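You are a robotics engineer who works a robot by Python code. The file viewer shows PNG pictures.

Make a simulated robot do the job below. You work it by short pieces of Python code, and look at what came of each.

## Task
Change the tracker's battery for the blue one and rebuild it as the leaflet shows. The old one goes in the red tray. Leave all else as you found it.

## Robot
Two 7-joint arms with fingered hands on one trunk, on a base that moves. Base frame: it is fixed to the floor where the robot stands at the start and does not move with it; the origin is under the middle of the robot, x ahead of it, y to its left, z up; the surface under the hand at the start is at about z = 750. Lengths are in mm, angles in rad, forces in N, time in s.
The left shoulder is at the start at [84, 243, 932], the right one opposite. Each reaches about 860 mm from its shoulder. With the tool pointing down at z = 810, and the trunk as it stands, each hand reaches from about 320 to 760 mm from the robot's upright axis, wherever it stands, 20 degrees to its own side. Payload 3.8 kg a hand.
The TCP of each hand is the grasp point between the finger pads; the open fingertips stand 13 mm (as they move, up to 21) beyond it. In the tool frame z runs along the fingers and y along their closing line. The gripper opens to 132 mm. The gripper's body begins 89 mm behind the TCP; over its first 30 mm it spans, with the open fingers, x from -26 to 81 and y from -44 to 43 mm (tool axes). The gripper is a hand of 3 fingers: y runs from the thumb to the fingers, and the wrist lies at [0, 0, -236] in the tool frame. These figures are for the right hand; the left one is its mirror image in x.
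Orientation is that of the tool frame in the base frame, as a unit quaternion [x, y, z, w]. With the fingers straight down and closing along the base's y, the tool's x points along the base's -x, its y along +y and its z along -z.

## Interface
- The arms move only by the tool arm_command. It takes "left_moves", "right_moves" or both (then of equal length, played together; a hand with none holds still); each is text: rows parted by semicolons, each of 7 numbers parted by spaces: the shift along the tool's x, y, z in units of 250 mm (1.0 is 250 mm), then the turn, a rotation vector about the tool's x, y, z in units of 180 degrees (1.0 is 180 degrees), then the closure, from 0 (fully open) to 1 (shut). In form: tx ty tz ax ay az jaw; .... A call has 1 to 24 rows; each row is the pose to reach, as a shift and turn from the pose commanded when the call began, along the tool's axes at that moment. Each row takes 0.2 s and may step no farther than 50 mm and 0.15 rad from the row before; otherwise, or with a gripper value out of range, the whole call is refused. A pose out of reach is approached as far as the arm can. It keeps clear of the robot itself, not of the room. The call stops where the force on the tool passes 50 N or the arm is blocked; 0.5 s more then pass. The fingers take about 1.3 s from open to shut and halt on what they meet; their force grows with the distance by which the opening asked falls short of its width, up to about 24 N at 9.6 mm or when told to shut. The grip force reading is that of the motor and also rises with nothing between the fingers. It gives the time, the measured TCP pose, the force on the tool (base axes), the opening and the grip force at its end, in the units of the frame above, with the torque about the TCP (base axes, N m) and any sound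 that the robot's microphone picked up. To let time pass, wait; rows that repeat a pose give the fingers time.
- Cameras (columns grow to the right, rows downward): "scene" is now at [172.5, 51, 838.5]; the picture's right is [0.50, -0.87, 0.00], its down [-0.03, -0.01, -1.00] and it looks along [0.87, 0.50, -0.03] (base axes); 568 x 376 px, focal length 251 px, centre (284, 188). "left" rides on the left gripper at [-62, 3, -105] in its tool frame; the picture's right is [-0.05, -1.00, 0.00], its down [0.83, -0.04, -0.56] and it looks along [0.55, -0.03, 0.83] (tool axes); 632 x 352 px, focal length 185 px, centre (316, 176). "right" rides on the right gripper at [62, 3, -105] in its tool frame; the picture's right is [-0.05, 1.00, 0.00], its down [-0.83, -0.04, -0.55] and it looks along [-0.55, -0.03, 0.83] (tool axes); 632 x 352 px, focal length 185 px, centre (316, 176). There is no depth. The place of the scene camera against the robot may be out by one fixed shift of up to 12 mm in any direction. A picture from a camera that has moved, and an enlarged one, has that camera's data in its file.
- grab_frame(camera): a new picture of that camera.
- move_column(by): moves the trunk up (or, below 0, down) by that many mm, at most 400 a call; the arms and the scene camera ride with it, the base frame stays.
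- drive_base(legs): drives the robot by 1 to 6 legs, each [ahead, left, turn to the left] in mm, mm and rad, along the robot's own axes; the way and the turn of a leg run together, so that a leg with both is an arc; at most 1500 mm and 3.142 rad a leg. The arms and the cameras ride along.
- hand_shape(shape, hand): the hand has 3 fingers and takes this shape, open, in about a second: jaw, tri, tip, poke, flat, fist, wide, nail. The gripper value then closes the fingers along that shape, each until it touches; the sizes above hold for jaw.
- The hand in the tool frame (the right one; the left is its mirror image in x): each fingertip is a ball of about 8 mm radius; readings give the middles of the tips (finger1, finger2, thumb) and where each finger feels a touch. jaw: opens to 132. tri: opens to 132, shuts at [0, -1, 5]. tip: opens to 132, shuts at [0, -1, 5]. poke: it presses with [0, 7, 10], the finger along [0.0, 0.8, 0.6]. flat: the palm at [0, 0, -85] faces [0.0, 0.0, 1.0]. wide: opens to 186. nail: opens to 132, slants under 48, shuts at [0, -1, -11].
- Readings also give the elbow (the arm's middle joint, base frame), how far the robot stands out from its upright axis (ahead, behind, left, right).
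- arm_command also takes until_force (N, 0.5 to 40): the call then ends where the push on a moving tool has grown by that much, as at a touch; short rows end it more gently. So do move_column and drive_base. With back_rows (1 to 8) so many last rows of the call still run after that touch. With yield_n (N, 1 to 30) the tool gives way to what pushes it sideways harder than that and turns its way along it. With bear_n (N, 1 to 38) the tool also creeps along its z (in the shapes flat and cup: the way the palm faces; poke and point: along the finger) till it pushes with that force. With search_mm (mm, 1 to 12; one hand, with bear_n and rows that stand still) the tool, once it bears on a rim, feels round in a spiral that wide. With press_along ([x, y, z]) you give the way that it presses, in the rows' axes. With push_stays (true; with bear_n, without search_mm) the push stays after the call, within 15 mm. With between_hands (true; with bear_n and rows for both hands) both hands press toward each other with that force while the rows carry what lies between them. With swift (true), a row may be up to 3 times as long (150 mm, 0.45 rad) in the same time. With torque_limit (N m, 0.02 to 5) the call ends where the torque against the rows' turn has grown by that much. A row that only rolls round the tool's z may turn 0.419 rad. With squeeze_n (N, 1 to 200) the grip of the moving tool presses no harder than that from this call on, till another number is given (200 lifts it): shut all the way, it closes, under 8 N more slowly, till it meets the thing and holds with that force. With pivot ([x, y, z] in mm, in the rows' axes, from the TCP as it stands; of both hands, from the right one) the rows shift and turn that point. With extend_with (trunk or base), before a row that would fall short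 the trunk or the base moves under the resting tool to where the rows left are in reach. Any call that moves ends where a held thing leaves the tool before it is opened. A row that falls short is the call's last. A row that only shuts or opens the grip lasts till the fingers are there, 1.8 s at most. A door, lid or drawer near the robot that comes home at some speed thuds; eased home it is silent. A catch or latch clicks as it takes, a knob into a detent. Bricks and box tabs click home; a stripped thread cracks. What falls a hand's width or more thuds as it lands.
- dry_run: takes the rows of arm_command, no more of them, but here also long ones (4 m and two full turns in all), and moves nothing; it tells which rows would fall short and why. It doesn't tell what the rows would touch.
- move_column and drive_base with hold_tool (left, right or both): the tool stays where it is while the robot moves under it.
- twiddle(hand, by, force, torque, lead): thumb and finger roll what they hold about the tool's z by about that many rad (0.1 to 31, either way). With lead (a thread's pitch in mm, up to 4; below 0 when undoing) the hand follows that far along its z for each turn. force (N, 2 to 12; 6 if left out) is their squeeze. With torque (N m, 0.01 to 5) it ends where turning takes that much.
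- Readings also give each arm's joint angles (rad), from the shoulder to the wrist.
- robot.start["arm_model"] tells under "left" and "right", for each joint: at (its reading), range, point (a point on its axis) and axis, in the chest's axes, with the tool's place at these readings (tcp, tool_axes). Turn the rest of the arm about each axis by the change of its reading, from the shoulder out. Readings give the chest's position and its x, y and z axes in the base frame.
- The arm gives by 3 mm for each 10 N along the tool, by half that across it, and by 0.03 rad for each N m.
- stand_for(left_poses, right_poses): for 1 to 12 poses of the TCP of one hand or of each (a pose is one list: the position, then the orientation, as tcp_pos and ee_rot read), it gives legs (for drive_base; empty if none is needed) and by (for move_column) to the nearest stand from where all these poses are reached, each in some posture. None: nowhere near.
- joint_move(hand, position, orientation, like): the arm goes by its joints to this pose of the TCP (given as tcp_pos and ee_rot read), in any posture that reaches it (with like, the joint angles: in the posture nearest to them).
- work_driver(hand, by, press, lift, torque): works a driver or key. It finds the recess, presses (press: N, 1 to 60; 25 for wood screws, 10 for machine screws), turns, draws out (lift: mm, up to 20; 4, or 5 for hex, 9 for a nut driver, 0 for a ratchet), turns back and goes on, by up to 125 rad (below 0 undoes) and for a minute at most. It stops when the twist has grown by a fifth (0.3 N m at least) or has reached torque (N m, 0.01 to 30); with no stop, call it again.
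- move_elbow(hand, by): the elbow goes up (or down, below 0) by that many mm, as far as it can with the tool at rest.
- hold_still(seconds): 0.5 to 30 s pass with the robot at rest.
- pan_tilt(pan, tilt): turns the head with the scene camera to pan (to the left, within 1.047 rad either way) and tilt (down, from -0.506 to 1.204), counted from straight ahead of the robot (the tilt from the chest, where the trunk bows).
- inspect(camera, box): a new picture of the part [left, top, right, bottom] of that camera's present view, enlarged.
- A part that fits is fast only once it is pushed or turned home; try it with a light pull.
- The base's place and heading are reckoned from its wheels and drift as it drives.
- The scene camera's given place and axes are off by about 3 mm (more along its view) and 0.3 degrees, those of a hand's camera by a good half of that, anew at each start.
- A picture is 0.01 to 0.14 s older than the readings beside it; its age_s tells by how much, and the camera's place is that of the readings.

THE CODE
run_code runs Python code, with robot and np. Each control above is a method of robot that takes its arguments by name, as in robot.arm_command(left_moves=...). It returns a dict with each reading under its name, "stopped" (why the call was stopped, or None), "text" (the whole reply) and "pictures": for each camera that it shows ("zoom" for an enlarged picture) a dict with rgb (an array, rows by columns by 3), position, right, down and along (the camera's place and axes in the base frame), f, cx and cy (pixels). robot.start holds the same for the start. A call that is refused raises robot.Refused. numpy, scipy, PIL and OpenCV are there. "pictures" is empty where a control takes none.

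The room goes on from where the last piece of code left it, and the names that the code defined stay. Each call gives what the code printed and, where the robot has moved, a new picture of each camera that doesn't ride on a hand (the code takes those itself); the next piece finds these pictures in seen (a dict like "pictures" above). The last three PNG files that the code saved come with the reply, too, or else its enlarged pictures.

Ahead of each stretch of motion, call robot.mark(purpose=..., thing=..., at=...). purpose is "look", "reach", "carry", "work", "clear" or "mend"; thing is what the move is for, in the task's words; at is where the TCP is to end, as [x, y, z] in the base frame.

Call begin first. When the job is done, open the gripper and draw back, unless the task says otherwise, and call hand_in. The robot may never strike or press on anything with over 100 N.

Request:
begin()

```text
The code runs in /workdir/runs/start0.
t: 0.0
left_tcp_pos: [339.6, 362.7, 912.0]
left_ee_rot: [0.0, 1.0, 0.0, 0.001]
left_wrist_force: [-0.9, -0.5, -0.4]
left_ft_torque: [0.02, 0.0, 0.02]
left_grip_width: 131.6
left_finger_force: 0.0
left_shape: jaw
left_fingertips: [[-12.2, 74.7, 4.4], [11.4, 74.0, 5.5], [0.3, -74.8, 4.4]]
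left_joint angles: [0.138, 1.799, 1.171, 2.121, -1.025, 2.011, -0.689]
left_elbow: [149.9, 549.7, 1008.0]
right_tcp_pos: [478.0, 53.9, 933.1]
right_ee_rot: [0.0, 1.0, 0.001, 0.0]
right_wrist_force: [0.9, -1.2, -0.1]
right_ft_torque: [-0.04, -0.01, 0.0]
right_grip_width: 131.8
right_finger_force: 0.1
right_shape: jaw
right_fingertips: [[12.1, 74.7, 5.0], [-12.1, 74.4, 4.9], [0.2, -74.9, 3.3]]
right_joint angles: [2.405, 0.536, -0.96, 1.396, 1.747, -2.011, -0.094]
right_elbow: [426.9, -209.3, 1039.0]
trunk travel left (down, up): [-239.0, 242.0]
robot x, y, heading: [0.2, 0.2, -0.0]
stands out: [520.0, 299.0, 619.0, 298.0]
chest position: [66.2, 0.5, 945.3]
chest axes: [[0.8099, 0.0, -0.5866], [0.0, 1.0, 0.0], [0.5866, 0.0, 0.8099]]
head pan, tilt: [0.52, 0.03]
at 0 s; pictures: scene
```

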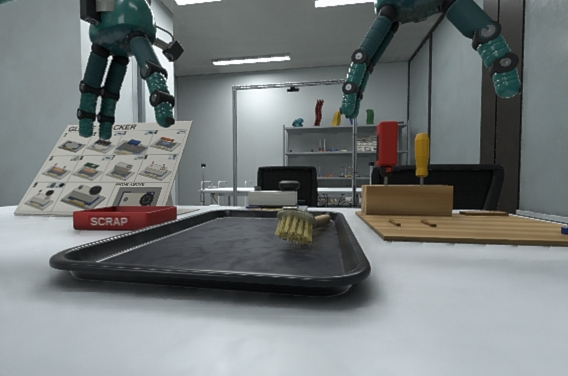

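```python
from PIL import Image
import json
def save(p,name,scale=1):
    im=Image.fromarray(p['rgb'])
    if scale!=1: im=im.resize((int(im.width*scale),int(im.height*scale)),Image.LANCZOS)
    im.save(name)
print({k:v for k,v in robot.start.items() if k not in('pictures','text')})
L=robot.grab_frame(camera='left'); R=robot.grab_frame(camera='right')
print(L.keys(), L['pictures'].keys())
save(L['pictures']['left'],'l.png',2); save(R['pictures']['right'],'r.png',2)
for d in (L['pictures']['left'],R['pictures']['right']): print({k:v for k,v in d.items() if k!='rgb'})
z=robot.inspect(camera='scene',box=[10,110,200,235])
save(z['pictures']['zoom'],'z.png'); print(z['pictures']['zoom']['rgb'].shape)
```

```text
{'stopped': None, 't': 0.0, 'left_tcp_pos': [339.6, 362.7, 912.0], 'left_ee_rot': [0.0, 1.0, 0.0, 0.001], 'left_wrist_force': [-0.9, -0.5, -0.4], 'left_ft_torque': [0.02, 0.0, 0.02], 'left_grip_width': 131.6, 'left_finger_force': 0.0, 'left_shape': 'jaw', 'left_fingertips': [[-12.2, 74.7, 4.4], [11.4, 74.0, 5.5], [0.3, -74.8, 4.4]], 'left_joint angles': [0.138, 1.799, 1.171, 2.121, -1.025, 2.011, -0.689], 'left_elbow': [149.9, 549.7, 1008.0], 'right_tcp_pos': [478.0, 53.9, 933.1], 'right_ee_rot': [0.0, 1.0, 0.001, 0.0], 'right_wrist_force': [0.9, -1.2, -0.1], 'right_ft_torque': [-0.04, -0.01, 0.0], 'right_grip_width': 131.8, 'right_finger_force': 0.1, 'right_shape': 'jaw', 'right_fingertips': [[12.1, 74.7, 5.0], [-12.1, 74.4, 4.9], [0.2, -74.9, 3.3]], 'right_joint angles': [2.405, 0.536, -0.96, 1.396, 1.747, -2.011, -0.094], 'right_elbow': [426.9, -209.3, 1039.0], 'trunk travel left (down, up)': [-239.0, 242.0], 'robot x, y, heading': [0.2, 0.2, -0.0], 'stands out': [520.0, 299.0, 619.0, 298.0], 'chest position': [66.2, 0.5, 945.3], 'chest axes': [[0.8099, 0.0, -0.5866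], [0.0, 1.0, 0.0], [0.5866, 0.0, 0.8099]], 'head pan, tilt': [0.52, 0.03], 'arm_model': {'left': {'at': [0.13718, 1.79996, 1.17059, 2.1204, -1.02486, 2.00992, -0.68975], 'range': [[-1.15192, 2.96706], [-0.40143, 2.56563], [-2.56563, 2.56563], [0.03491, 2.51327], [-2.86234, 2.86234], [-2.00713, 2.00713], [-3.00197, 3.00197]], 'point': [[20.0, 173.9, 0.0], [22.8, 242.9, 0.2], [23.7, 337.0, 22.2], [33.6, 550.2, 101.4], [58.6, 504.8, 186.6], [102.5, 363.5, 324.7], [134.8, 363.5, 280.2]], 'axis': [[0.0, -0.9553, -0.2955], [0.9906, -0.0404, 0.1306], [-0.0097, -0.9737, -0.2278], [0.9654, 0.0502, -0.2558], [-0.2171, 0.6982, -0.6822], [0.6246, 0.6364, 0.4526], [-0.5867, -0.0001, 0.8098]], 'slides': [False, False, False, False, False, False, False], 'tcp': [241.2, 363.5, 133.3], 'tool_axes': [[-0.8098, 0.0, -0.5867], [-0.0001, 1.0, 0.0], [0.5867, 0.0001, -0.8098]]}, 'right': {'at': [2.40489, 0.53494, -0.95958, 1.39679, 1.7476, -2.0101, -0.09372], 'range': [[-1.15192, 2.96706], [-0.40143, 2.56563], [-2.56563, 2.56563], [0.03491, 2.51327], [-2.86234, 2.86234], [-2.00713, 2.00713], [-3.00197, 3.00197]], 'point': [[20.0, -173.9, 0.0], [33.7, -232.4, 33.9], [96.9, -233.3, 107.1], [235.6, -208.4, 285.9], [239.1, -127.6, 344.2], [202.8, 54.8, 424.1], [235.0, 54.8, 379.5]], 'axis': [[0.0, -0.9553, 0.2955], [0.7407, -0.1985, -0.6418], [0.6534, -0.0096, 0.757], [-0.6963, -0.3998, 0.596], [-0.1793, 0.901, 0.395], [0.8066, -0.0952, 0.5834], [0.5861, -0.0001, -0.8103]], 'slides': [False, False, False, False, False, False, False], 'tcp': [341.3, 54.8, 232.6], 'tool_axes': [[-0.8103, 0.0017, -0.5861], [0.0014, 1.0, 0.0009], [0.5861, -0.0001, -0.8103]]}}}
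dict_keys(['stopped', 'text', 'taken', 'pictures']) dict_keys(['left'])
{'position': array([ 401.5,  366.6, 1018.2]), 'right': array([ 0.0513, -0.9986, -0.    ]), 'down': array([-0.8308, -0.0427,  0.555 ]), 'along': array([-0.5542, -0.0285, -0.8319]), 'f': 185.2, 'cx': 316.0, 'cy': 176.0, 'age_s': 0.036}
{'position': array([ 417.3,   57.8, 1038.4]), 'right': array([ 5.440e-02,  9.986e-01, -9.000e-04]), 'down': array([ 0.8301, -0.0448,  0.5558]), 'along': array([ 0.5549, -0.031 , -0.8313]), 'f': 185.2, 'cx': 316.0, 'cy': 176.0, 'age_s': 0.034}
(376, 568, 3)
at 0 s; pictures: l.png, r.png, z.png
```

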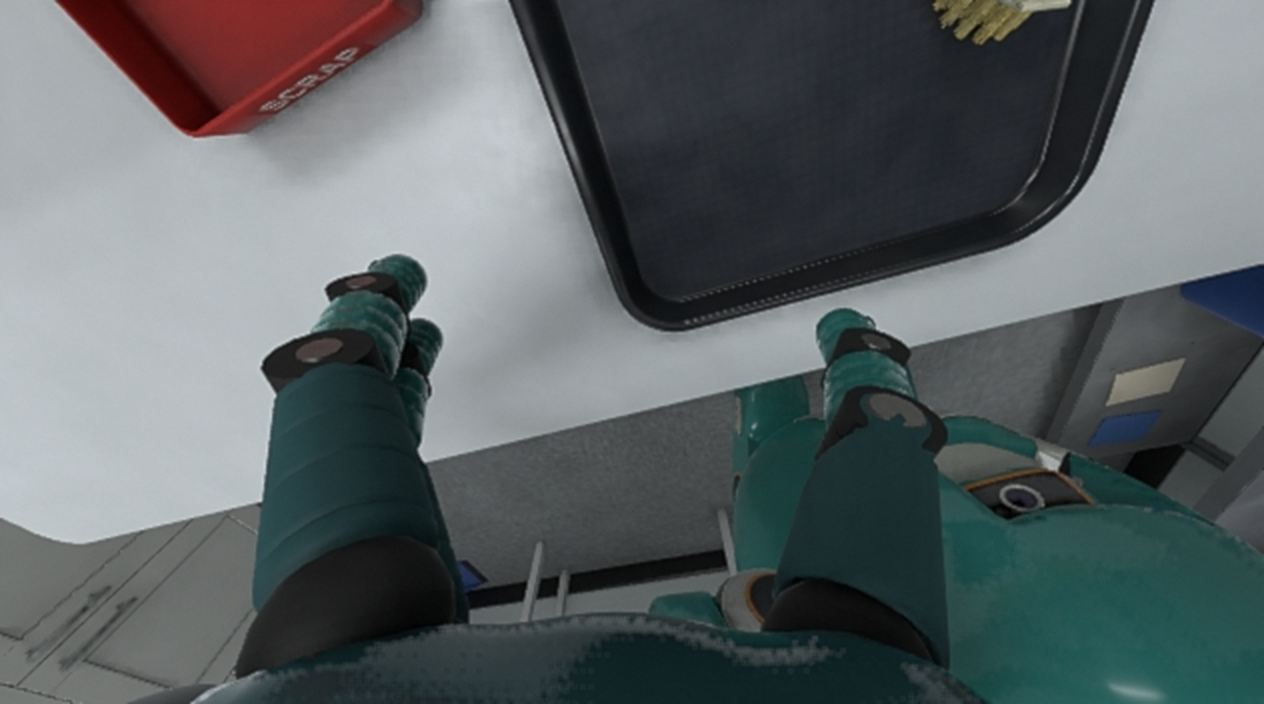

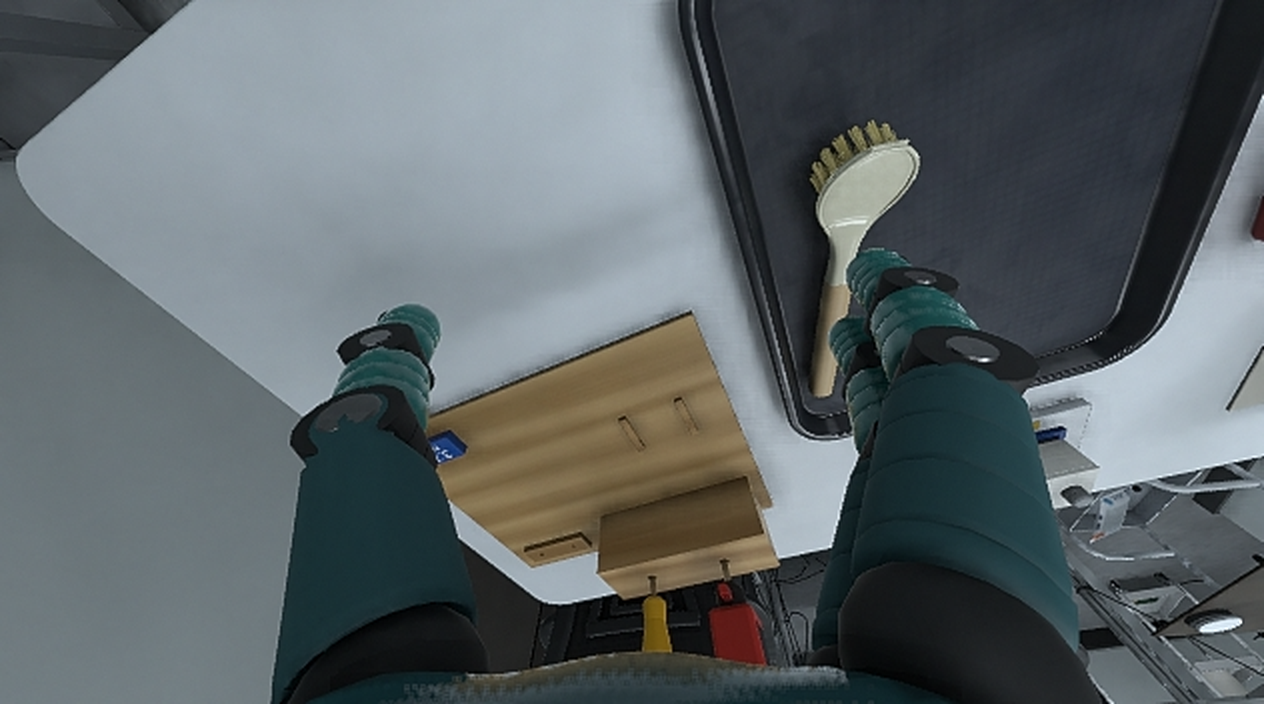

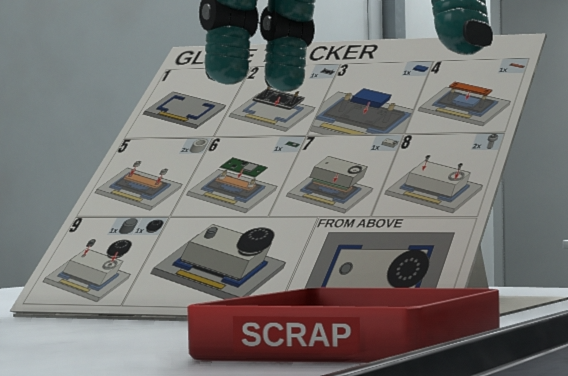

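```python
def zoom(cam,box,name=None,scale=2):
    z=robot.inspect(camera=cam,box=box)['pictures']['zoom']
    if name: save(z,name,scale)
    return z
zoom('scene',[50,120,125,170],'a.png',2.3)
zoom('scene',[115,120,190,170],'b.png',2.3)
zoom('scene',[25,150,100,200],'c.png',2.3)
```

```text
at 0 s; pictures: a.png, b.png, c.png
```

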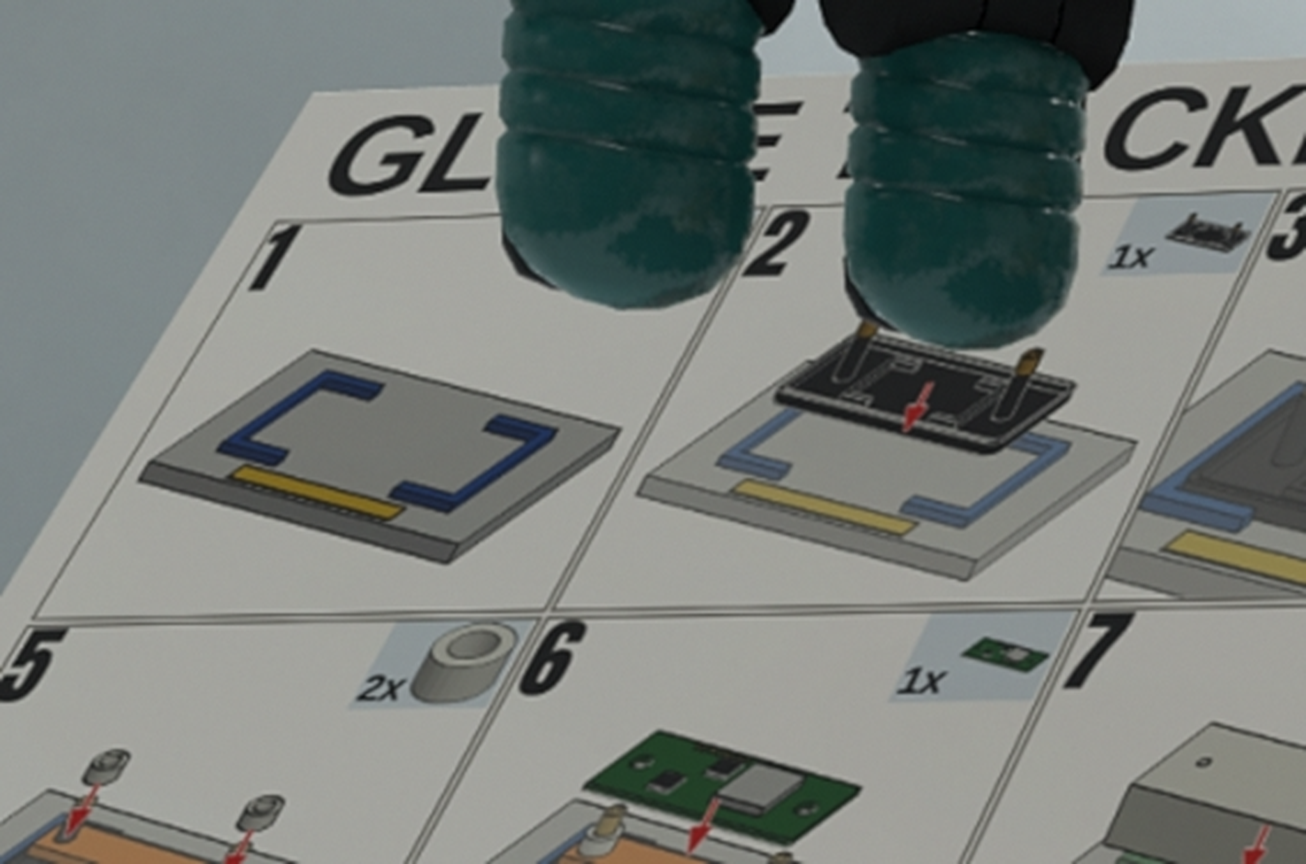

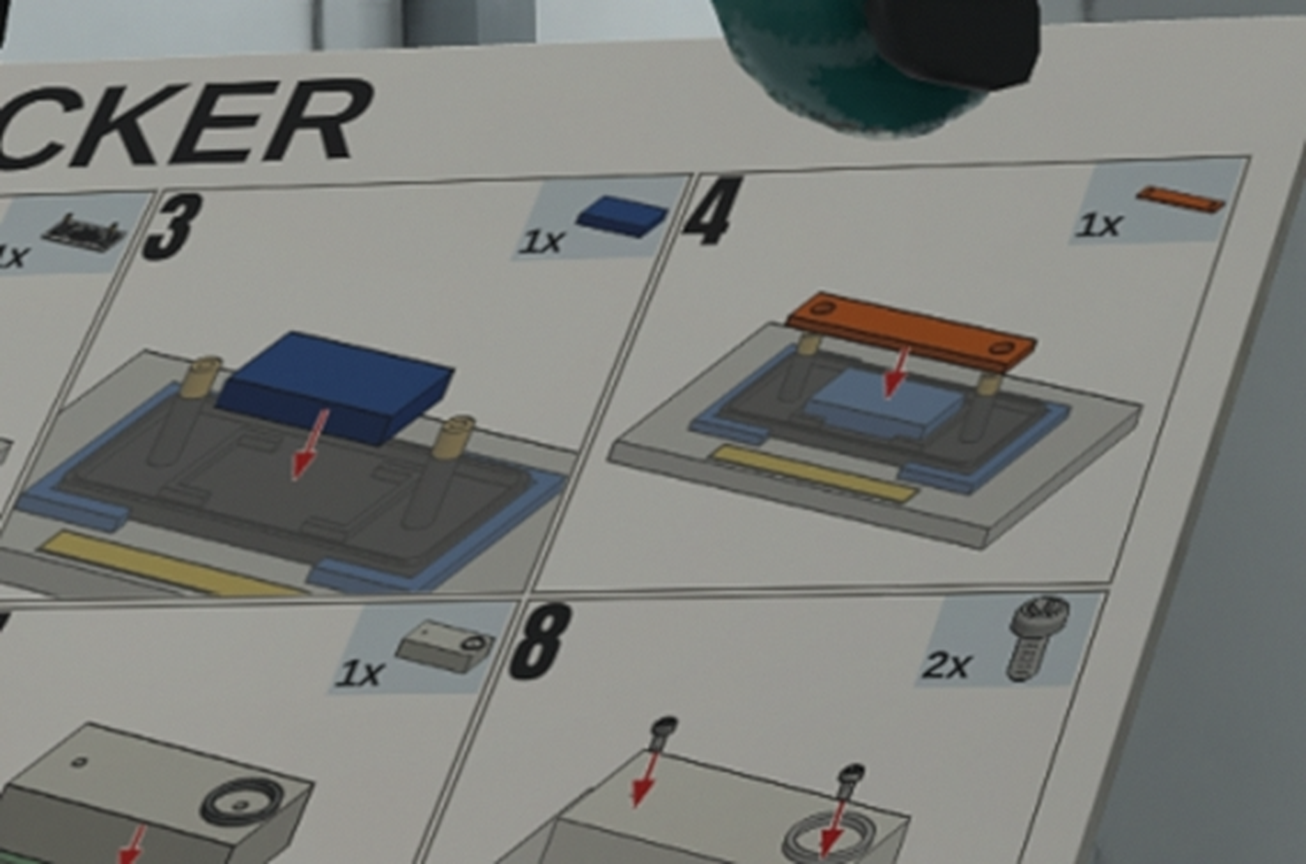

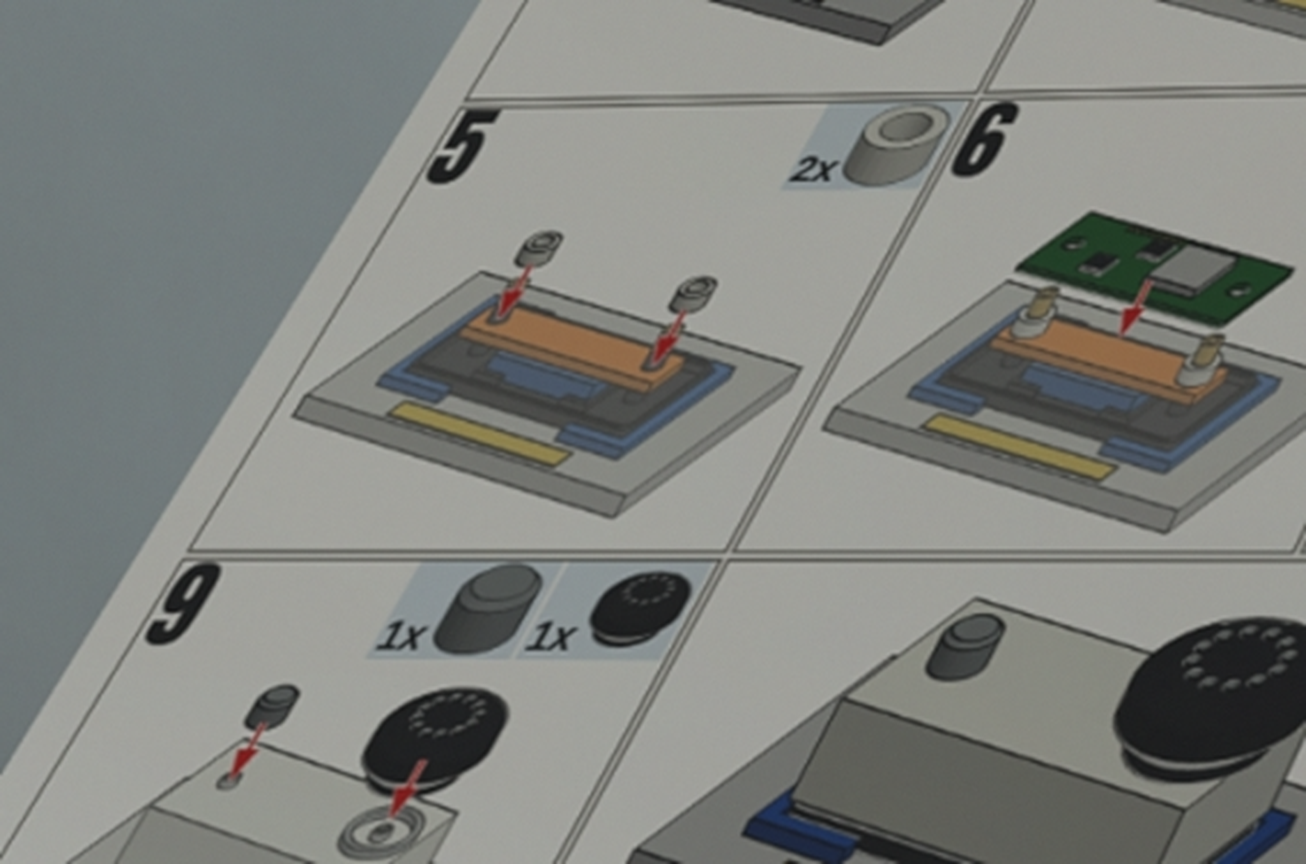

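```python
zoom('scene',[95,150,170,200],'a.png',2.3)
zoom('scene',[15,170,100,222],'b.png',2.3)
zoom('scene',[235,170,325,225],'c.png',2.3)
```

```text
at 0 s; pictures: a.png, b.png, c.png
```

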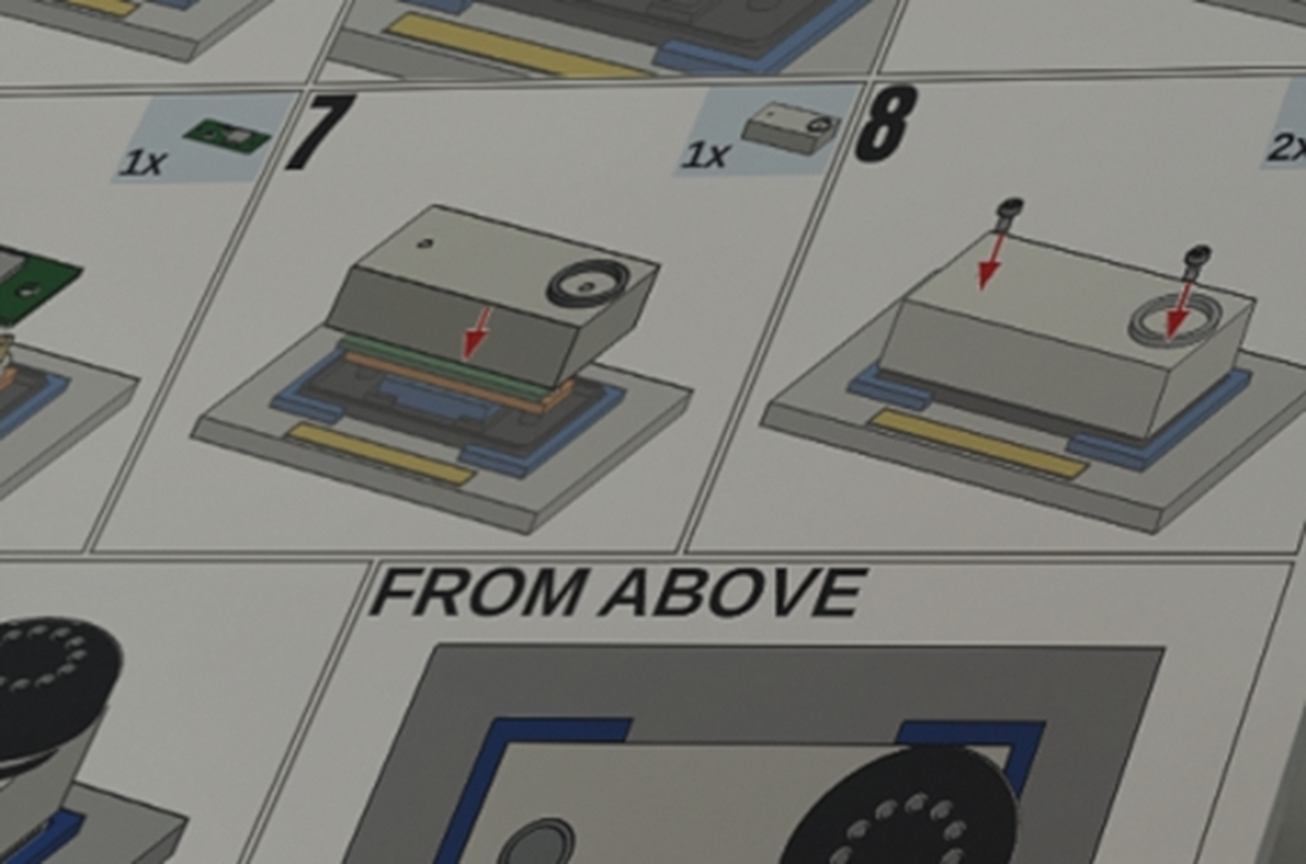

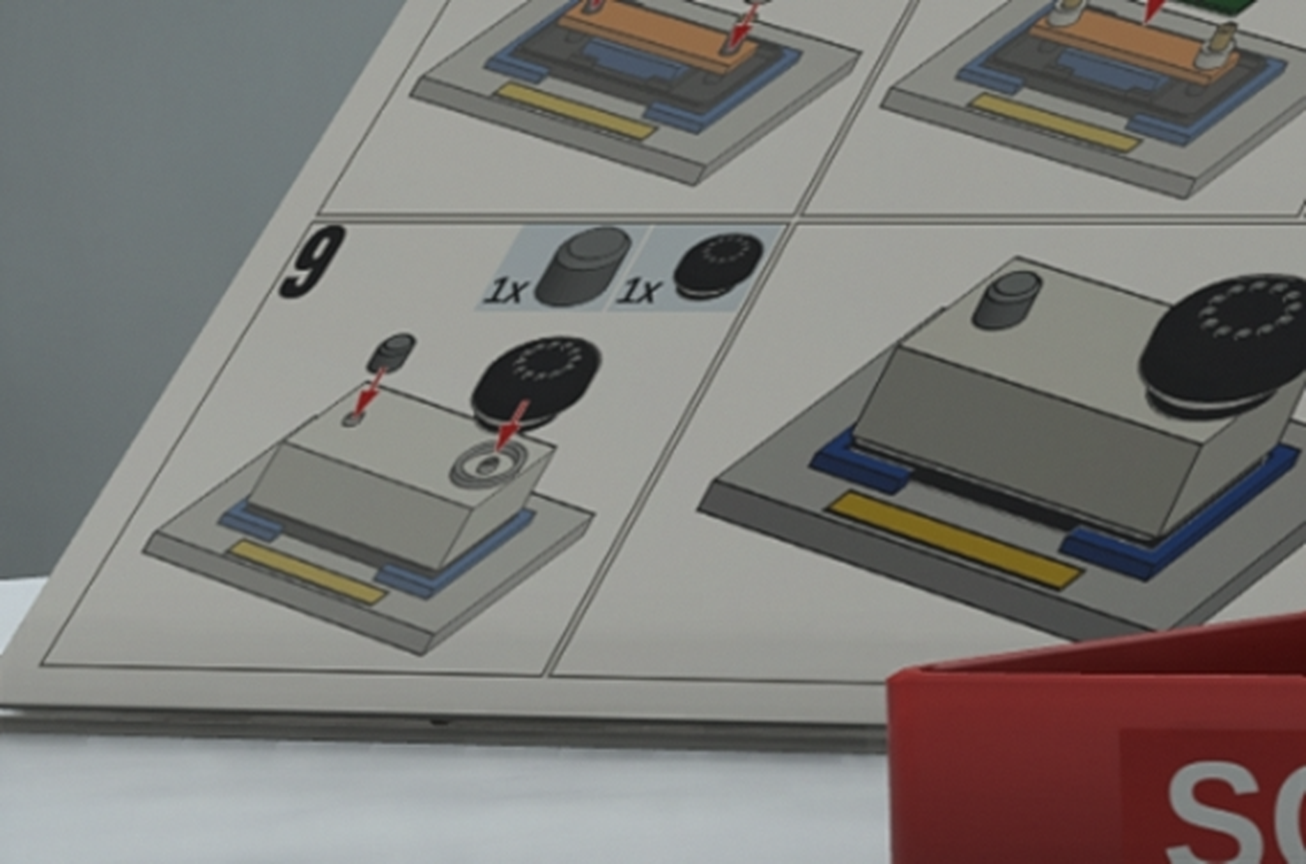

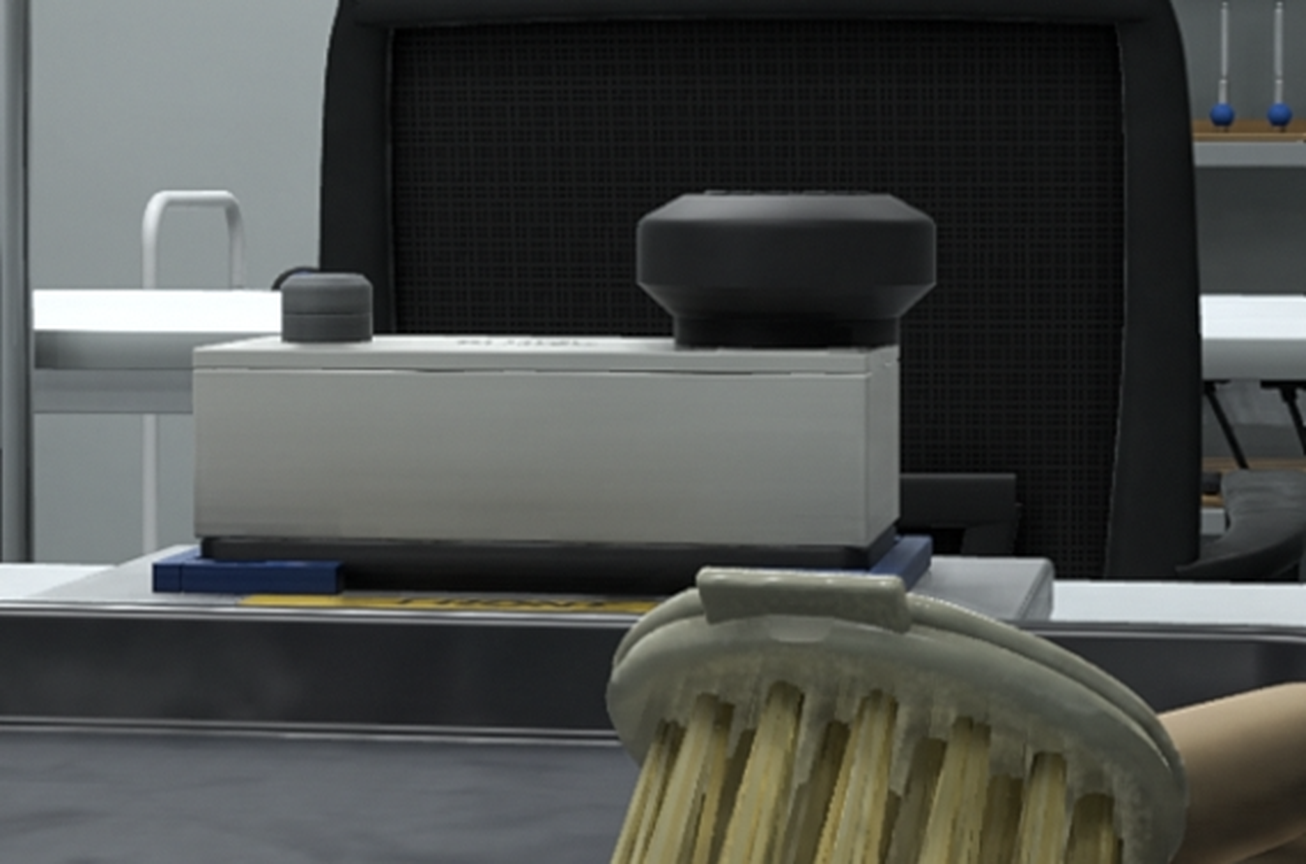

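```python
zoom('scene',[340,110,568,262],'a.png',2.3)
zoom('right',[200,150,420,352],'b.png',2.0)
zoom('right',[490,170,590,270],'c.png',2.0)
```

```text
at 0 s; pictures: a.png, b.png, c.png
```

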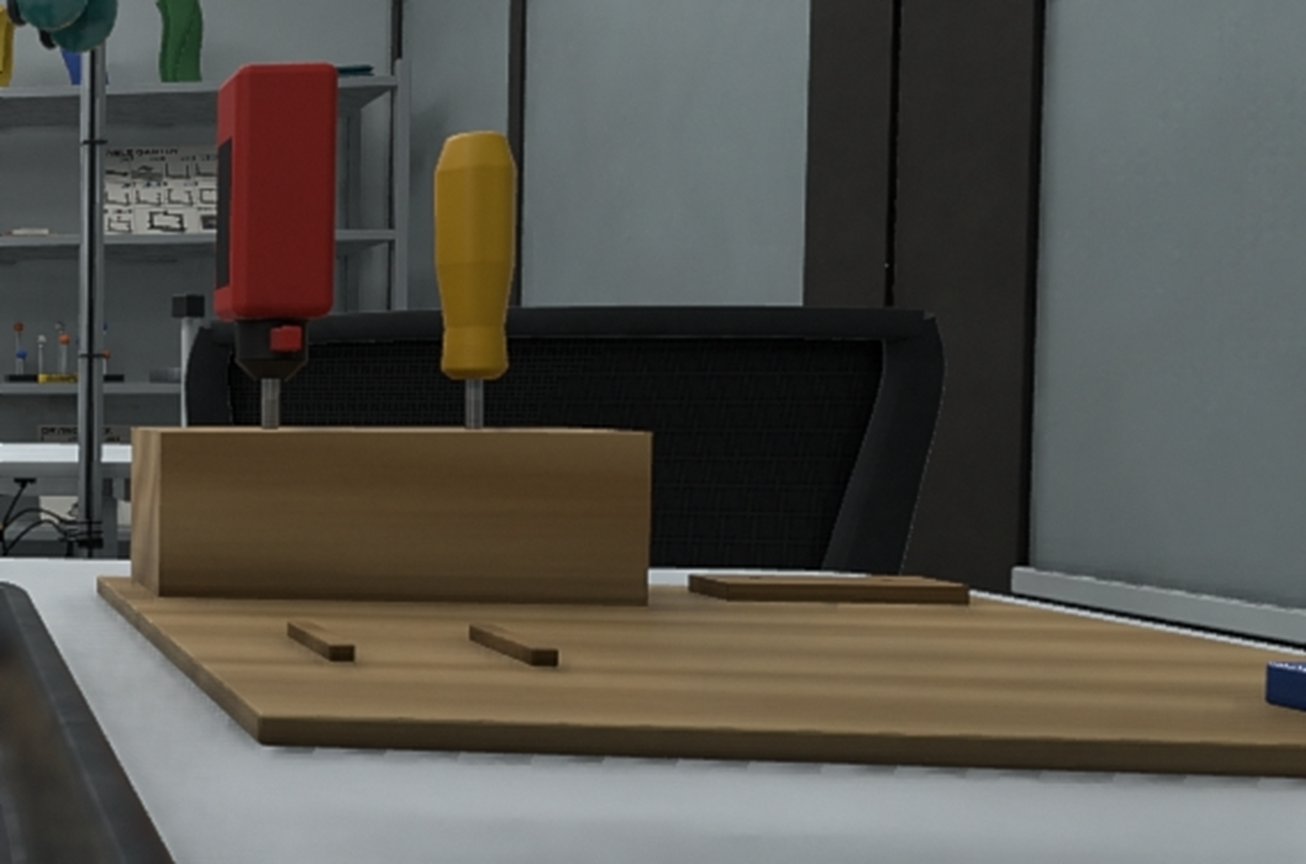

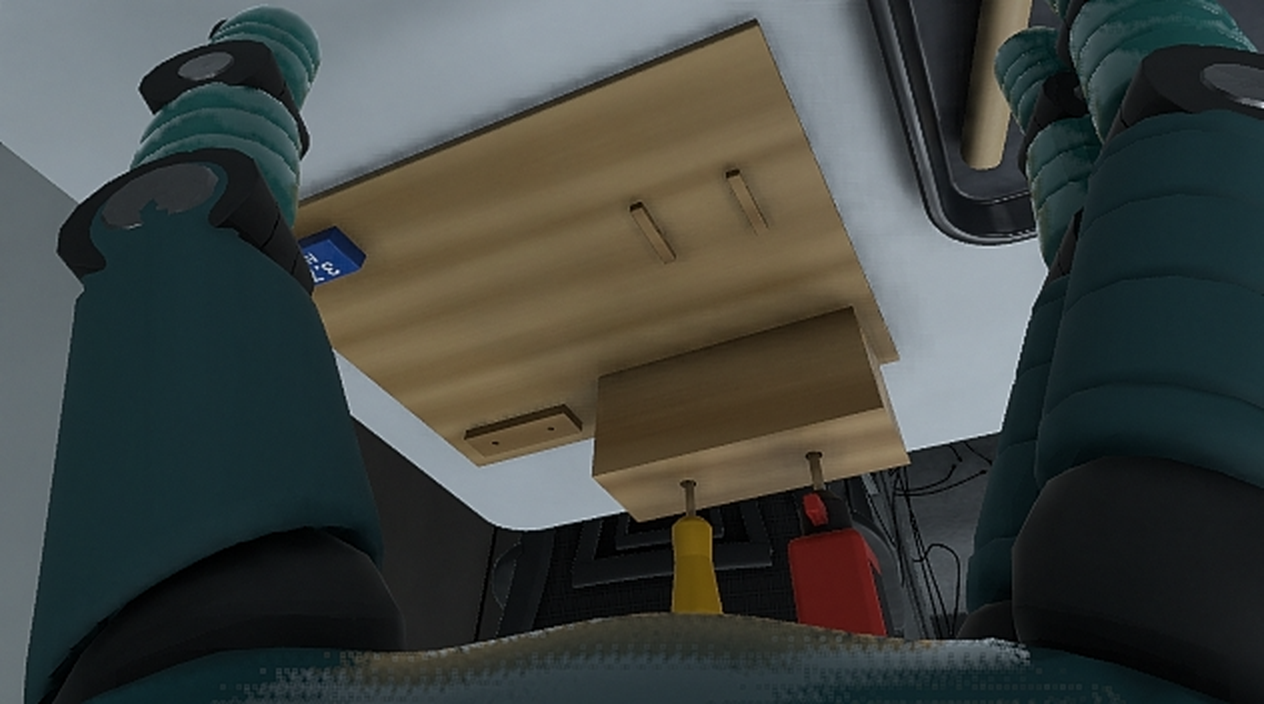

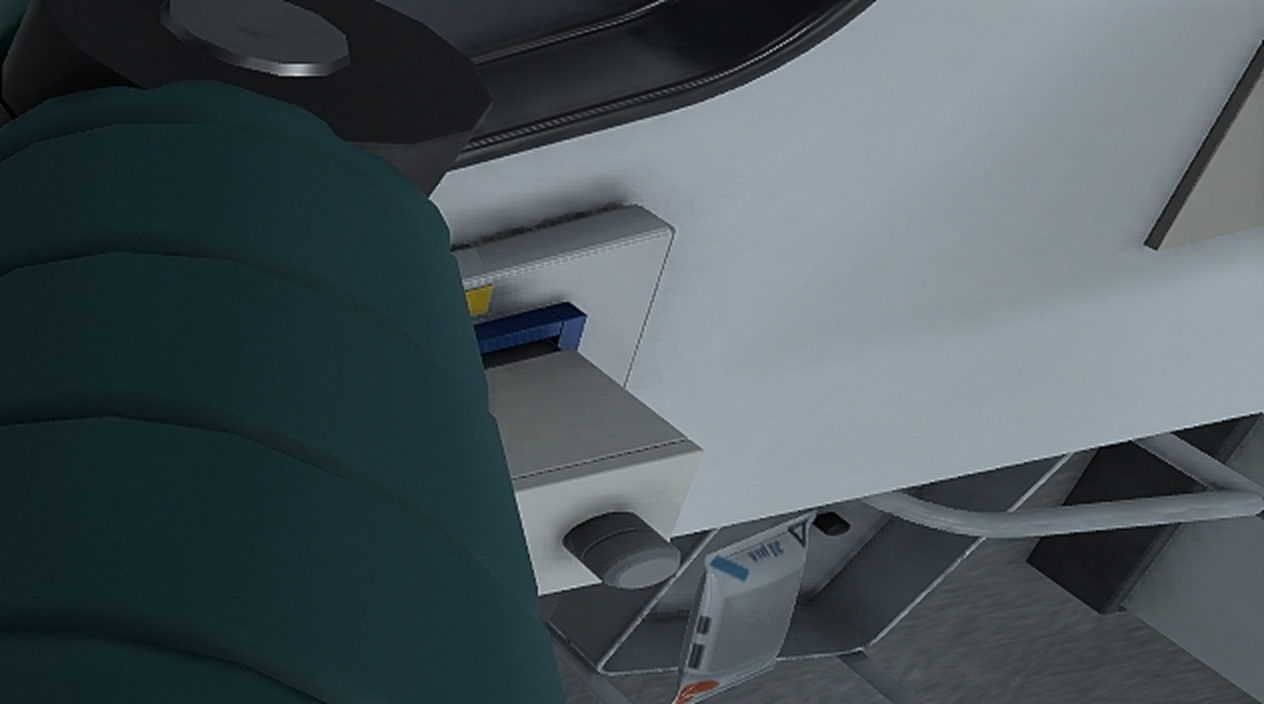

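```python
import cv2
from scipy.spatial.transform import Rotation as Rot
def ray(p,u,v):
    d=np.array(p['along'])+np.array(p['right'])*(u-p['cx'])/p['f']+np.array(p['down'])*(v-p['cy'])/p['f']
    return np.array(p['position'],float), d/np.linalg.norm(d)
def onz(p,u,v,z):
    o,d=ray(p,u,v); return o+d*(z-o[2])/d[2]
def proj(p,X):
    X=np.asarray(X,float)-np.array(p['position'])
    w=X@np.array(p['along'])
    return np.stack([p['cx']+p['f']*(X@np.array(p['right']))/w,p['cy']+p['f']*(X@np.array(p['down']))/w],-1)
def tri(obs):
    A=np.zeros((3,3));b=np.zeros(3);rs=[]
    for p,u,v in obs:
        o,d=ray(p,u,v);M=np.eye(3)-np.outer(d,d);A+=M;b+=M@o;rs.append((o,M))
    X=np.linalg.solve(A,b)
    return X,[round(float(np.linalg.norm(M@(X-o))),2) for o,M in rs]
def ortho(p,z,x0,x1,y0,y1,s=1.0,grid=50):
    # image up = +x, image left = +y
    xs=x1-(np.arange(int((x1-x0)*s))+.5)/s; ys=y1-(np.arange(int((y1-y0)*s))+.5)/s
    X,Y=np.meshgrid(xs,ys,indexing='ij')
    P=np.stack([X,Y,np.full_like(X,z)],-1)
    uv=proj(p,P)-0.5
    w=(P-np.array(p['position']))@np.array(p['along'])
    uv[w<=1]=-1
    im=cv2.remap(np.ascontiguousarray(p['rgb']),uv[...,0].astype('f4'),uv[...,1].astype('f4'),cv2.INTER_CUBIC)
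    if grid:
        for x in np.arange(np.ceil(x0/grid)*grid,x1,grid):
            r=int((x1-x)*s); cv2.line(im,(0,r),(im.shape[1],r),(255,255,0),1); cv2.putText(im,str(int(x)),(2,r-2),0,.4,(255,0,0),1)
        for y in np.arange(np.ceil(y0/grid)*grid,y1,grid):
            c=int((y1-y)*s); cv2.line(im,(c,0),(c,im.shape[0]),(255,255,0),1); cv2.putText(im,str(int(y)),(c+2,12),0,.4,(255,0,0),1)
    return im
PL=L['pictures']['left'];PR=R['pictures']['right'];PS=robot.start['pictures']['scene']
print({k:v for k,v in PS.items() if k!='rgb'})
Image.fromarray(ortho(PR,750,100,1100,-500,800,1,100)).save('a.png')
Image.fromarray(ortho(PL,750,0,700,-300,1000,1,100)).save('b.png')
z=zoom('scene',[235,170,325,225]);print({k:v for k,v in z.items() if k!='rgb'},z['rgb'].shape)
```

```text
{'position': array([172.5,  51. , 838.5]), 'right': array([ 0.4965, -0.868 ,  0.    ]), 'down': array([-0.026 , -0.0149, -0.9996]), 'along': array([ 0.8676,  0.4963, -0.03  ]), 'f': 251.2, 'cx': 284.0, 'cy': 188.0, 'age_s': 0.032}
{'position': array([172.5,  51. , 838.5]), 'right': array([ 0.4965, -0.868 ,  0.    ]), 'down': array([-0.026 , -0.0149, -0.9996]), 'along': array([ 0.8676,  0.4963, -0.03  ]), 'f': 1585.6, 'cx': 309.2, 'cy': 128.0, 'age_s': 0.032} (376, 568, 3)
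at 0 s; pictures: a.png, b.png
```

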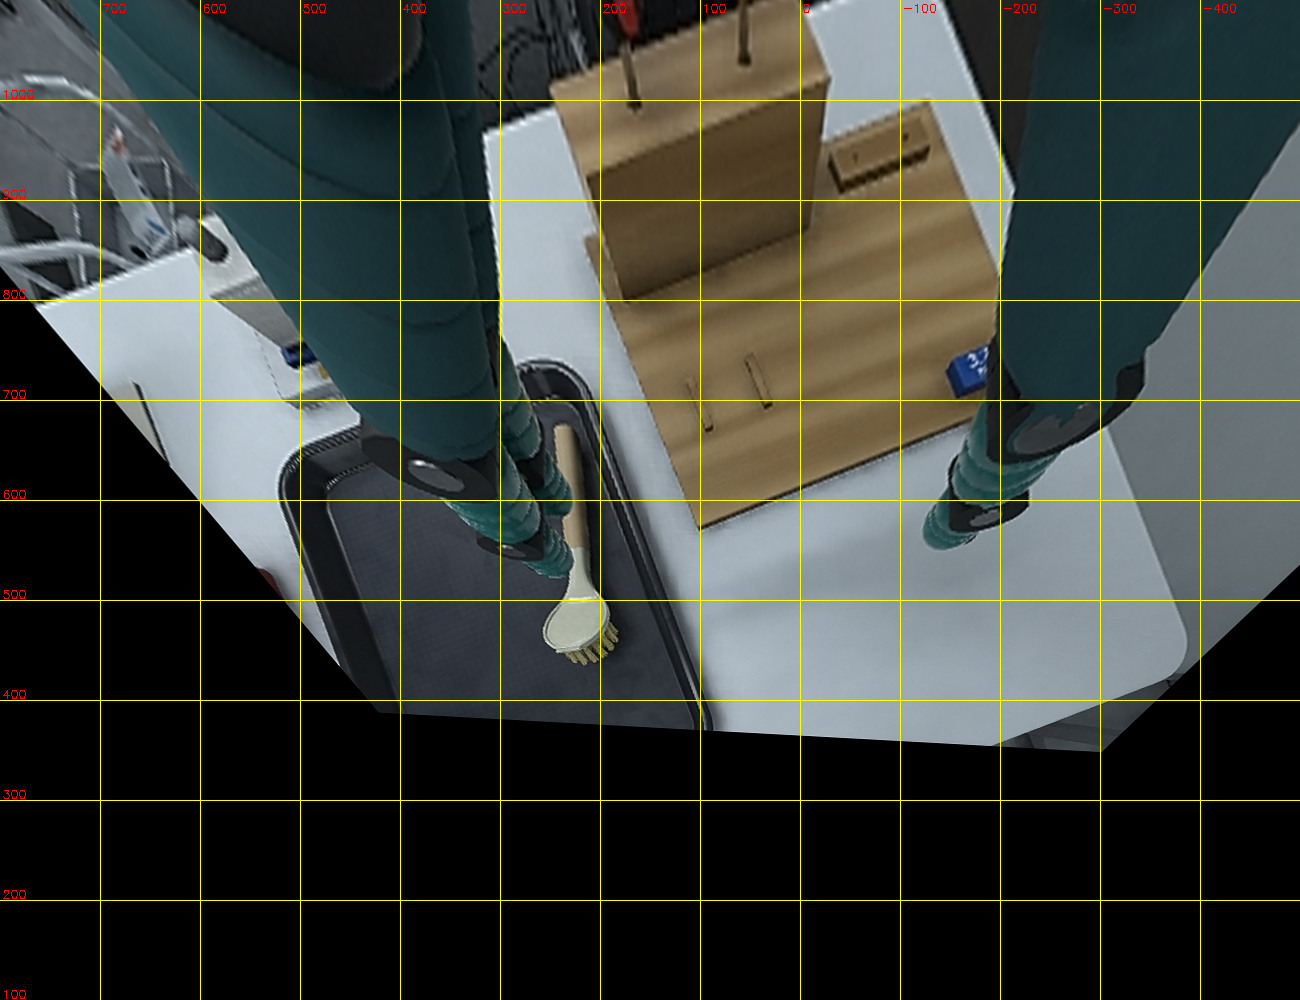

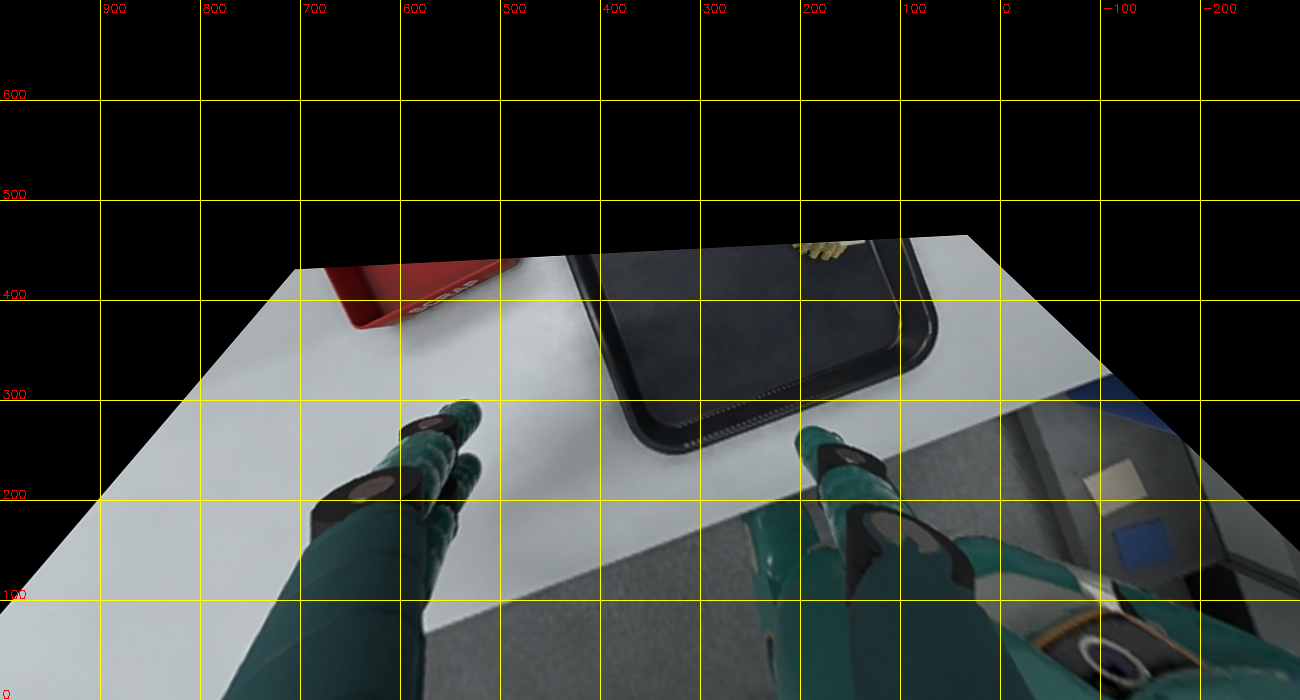

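```python
def Rdown(yaw):
    # tool pointing down, yaw about base z from the standard pose
    return Rot.from_euler('z',yaw)*Rot.from_quat([0,1,0,0])
th=0.357
for nm,P in (('tracker',[740,450,800]),('tracker hi',[740,450,950]),('driver',[860,140,900]),('driverhi',[860,140,1000]),('holder',[930,-80,880]),('batt',[715,-170,765])):
  for hand in ('left','right'):
    out=[]
    for yaw in (0,np.pi/2,np.pi,-np.pi/2):
        q=Rdown(th+yaw).as_quat().tolist()
        r=robot.stand_for(**{hand+'_poses':[P+q]})
        out.append({k:v for k,v in r.items() if k in('legs','by')} if r else None)
    print(nm,hand,out)
print(r)
zoom('left',[330,160,632,352],'a.png',2)
```

```text
tracker left [{'legs': [[150.0, 75.0, 0.0], [0.0, 0.0, -0.262]], 'by': 100.0}, {'legs': [[150.0, 75.0, 0.0], [0.0, 0.0, -0.262]], 'by': 100.0}, {'legs': [[150.0, 75.0, 0.0], [0.0, 0.0, -0.262]], 'by': 100.0}, {'legs': [[150.0, 75.0, 0.0], [0.0, 0.0, -0.262]], 'by': 100.0}]
tracker right [{'legs': [[150.0, 150.0, 0.0], [0.0, 0.0, 1.047]], 'by': 100.0}, {'legs': [[150.0, 150.0, 0.0], [0.0, 0.0, 1.047]], 'by': 100.0}, {'legs': [[150.0, 150.0, 0.0], [0.0, 0.0, 1.047]], 'by': 100.0}, {'legs': [[150.0, 150.0, 0.0], [0.0, 0.0, 1.047]], 'by': 100.0}]
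tracker hi left [{'legs': [[150.0, 150.0, 0.0], [0.0, 0.0, -0.262]], 'by': 100.0}, {'legs': [[150.0, 150.0, 0.0], [0.0, 0.0, -0.262]], 'by': 100.0}, {'legs': [[150.0, 150.0, 0.0], [0.0, 0.0, -0.262]], 'by': 100.0}, {'legs': [[150.0, 150.0, 0.0], [0.0, 0.0, -0.262]], 'by': 100.0}]
tracker hi right [{'legs': [[150.0, 150.0, 0.0], [0.0, 0.0, 1.047]], 'by': 100.0}, {'legs': [[150.0, 150.0, 0.0], [0.0, 0.0, 1.047]], 'by': 100.0}, {'legs': [[150.0, 150.0, 0.0], [0.0, 0.0, 1.047]], 'by': 100.0}, {'legs': [[150.0, 150.0, 0.0], [0.0, 0.0, 1.047]], 'by': 100.0}]
driver left [{'legs': [[150.0, -75.0, 0.0], [0.0, 0.0, -1.047]], 'by': 100.0}, {'legs': [[150.0, -75.0, 0.0], [0.0, 0.0, -1.047]], 'by': 100.0}, {'legs': [[150.0, -75.0, 0.0], [0.0, 0.0, -1.047]], 'by': 100.0}, {'legs': [[150.0, -75.0, 0.0], [0.0, 0.0, -1.047]], 'by': 100.0}]
driver right [{'legs': [[150.0, 75.0, 0.0], [0.0, 0.0, 1.047]], 'by': 100.0}, {'legs': [[150.0, 75.0, 0.0], [0.0, 0.0, 1.047]], 'by': 100.0}, {'legs': [[150.0, 75.0, 0.0], [0.0, 0.0, 1.047]], 'by': 100.0}, {'legs': [[150.0, 75.0, 0.0], [0.0, 0.0, 1.047]], 'by': 100.0}]
driverhi left [{'legs': [[150.0, -75.0, 0.0], [0.0, 0.0, -1.047]], 'by': 200.0}, {'legs': [[150.0, -75.0, 0.0], [0.0, 0.0, -1.047]], 'by': 200.0}, {'legs': [[150.0, -75.0, 0.0], [0.0, 0.0, -1.047]], 'by': 200.0}, {'legs': [[150.0, -75.0, 0.0], [0.0, 0.0, -1.047]], 'by': 200.0}]
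driverhi right [{'legs': [[150.0, 150.0, 0.0], [0.0, 0.0, 1.047]], 'by': 100.0}, {'legs': [[150.0, 150.0, 0.0], [0.0, 0.0, 1.047]], 'by': 100.0}, {'legs': [[150.0, 150.0, 0.0], [0.0, 0.0, 1.047]], 'by': 100.0}, {'legs': [[150.0, 150.0, 0.0], [0.0, 0.0, 1.047]], 'by': 100.0}]
holder left [{'legs': [[525.0, -600.0, 0.0]], 'by': 0.0}, {'legs': [[525.0, -600.0, 0.0]], 'by': 0.0}, {'legs': [[525.0, -600.0, 0.0]], 'by': 0.0}, {'legs': [[525.0, -600.0, 0.0]], 'by': 0.0}]
holder right [{'legs': [[225.0, 75.0, 0.0], [0.0, 0.0, 0.524]], 'by': 200.0}, {'legs': [[225.0, 75.0, 0.0], [0.0, 0.0, 0.524]], 'by': 200.0}, {'legs': [[225.0, 75.0, 0.0], [0.0, 0.0, 0.524]], 'by': 200.0}, {'legs': [[225.0, 75.0, 0.0], [0.0, 0.0, 0.524]], 'by': 200.0}]
batt left [{'legs': [[150.0, -150.0, 0.0], [0.0, 0.0, -0.262]], 'by': 0.0}, {'legs': [[150.0, -150.0, 0.0], [0.0, 0.0, -0.262]], 'by': 0.0}, {'legs': [[150.0, -150.0, 0.0], [0.0, 0.0, -0.262]], 'by': 0.0}, {'legs': [[150.0, -150.0, 0.0], [0.0, 0.0, -0.262]], 'by': 0.0}]
batt right [{'legs': [[75.0, 0.0, 0.0], [0.0, 0.0, 0.262]], 'by': 0.0}, {'legs': [[75.0, 0.0, 0.0], [0.0, 0.0, 0.262]], 'by': 0.0}, {'legs': [[75.0, 0.0, 0.0], [0.0, 0.0, 0.262]], 'by': 0.0}, {'legs': [[75.0, 0.0, 0.0], [0.0, 0.0, 0.262]], 'by': 0.0}]
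{'stopped': None, 'text': 'legs: [[75.0, 0.0, 0.0], [0.0, 0.0, 0.262]]\nby: 0.0', 'legs': [[75.0, 0.0, 0.0], [0.0, 0.0, 0.262]], 'by': 0.0, 'pictures': {}}
at 0 s; pictures: scene, a.png
```

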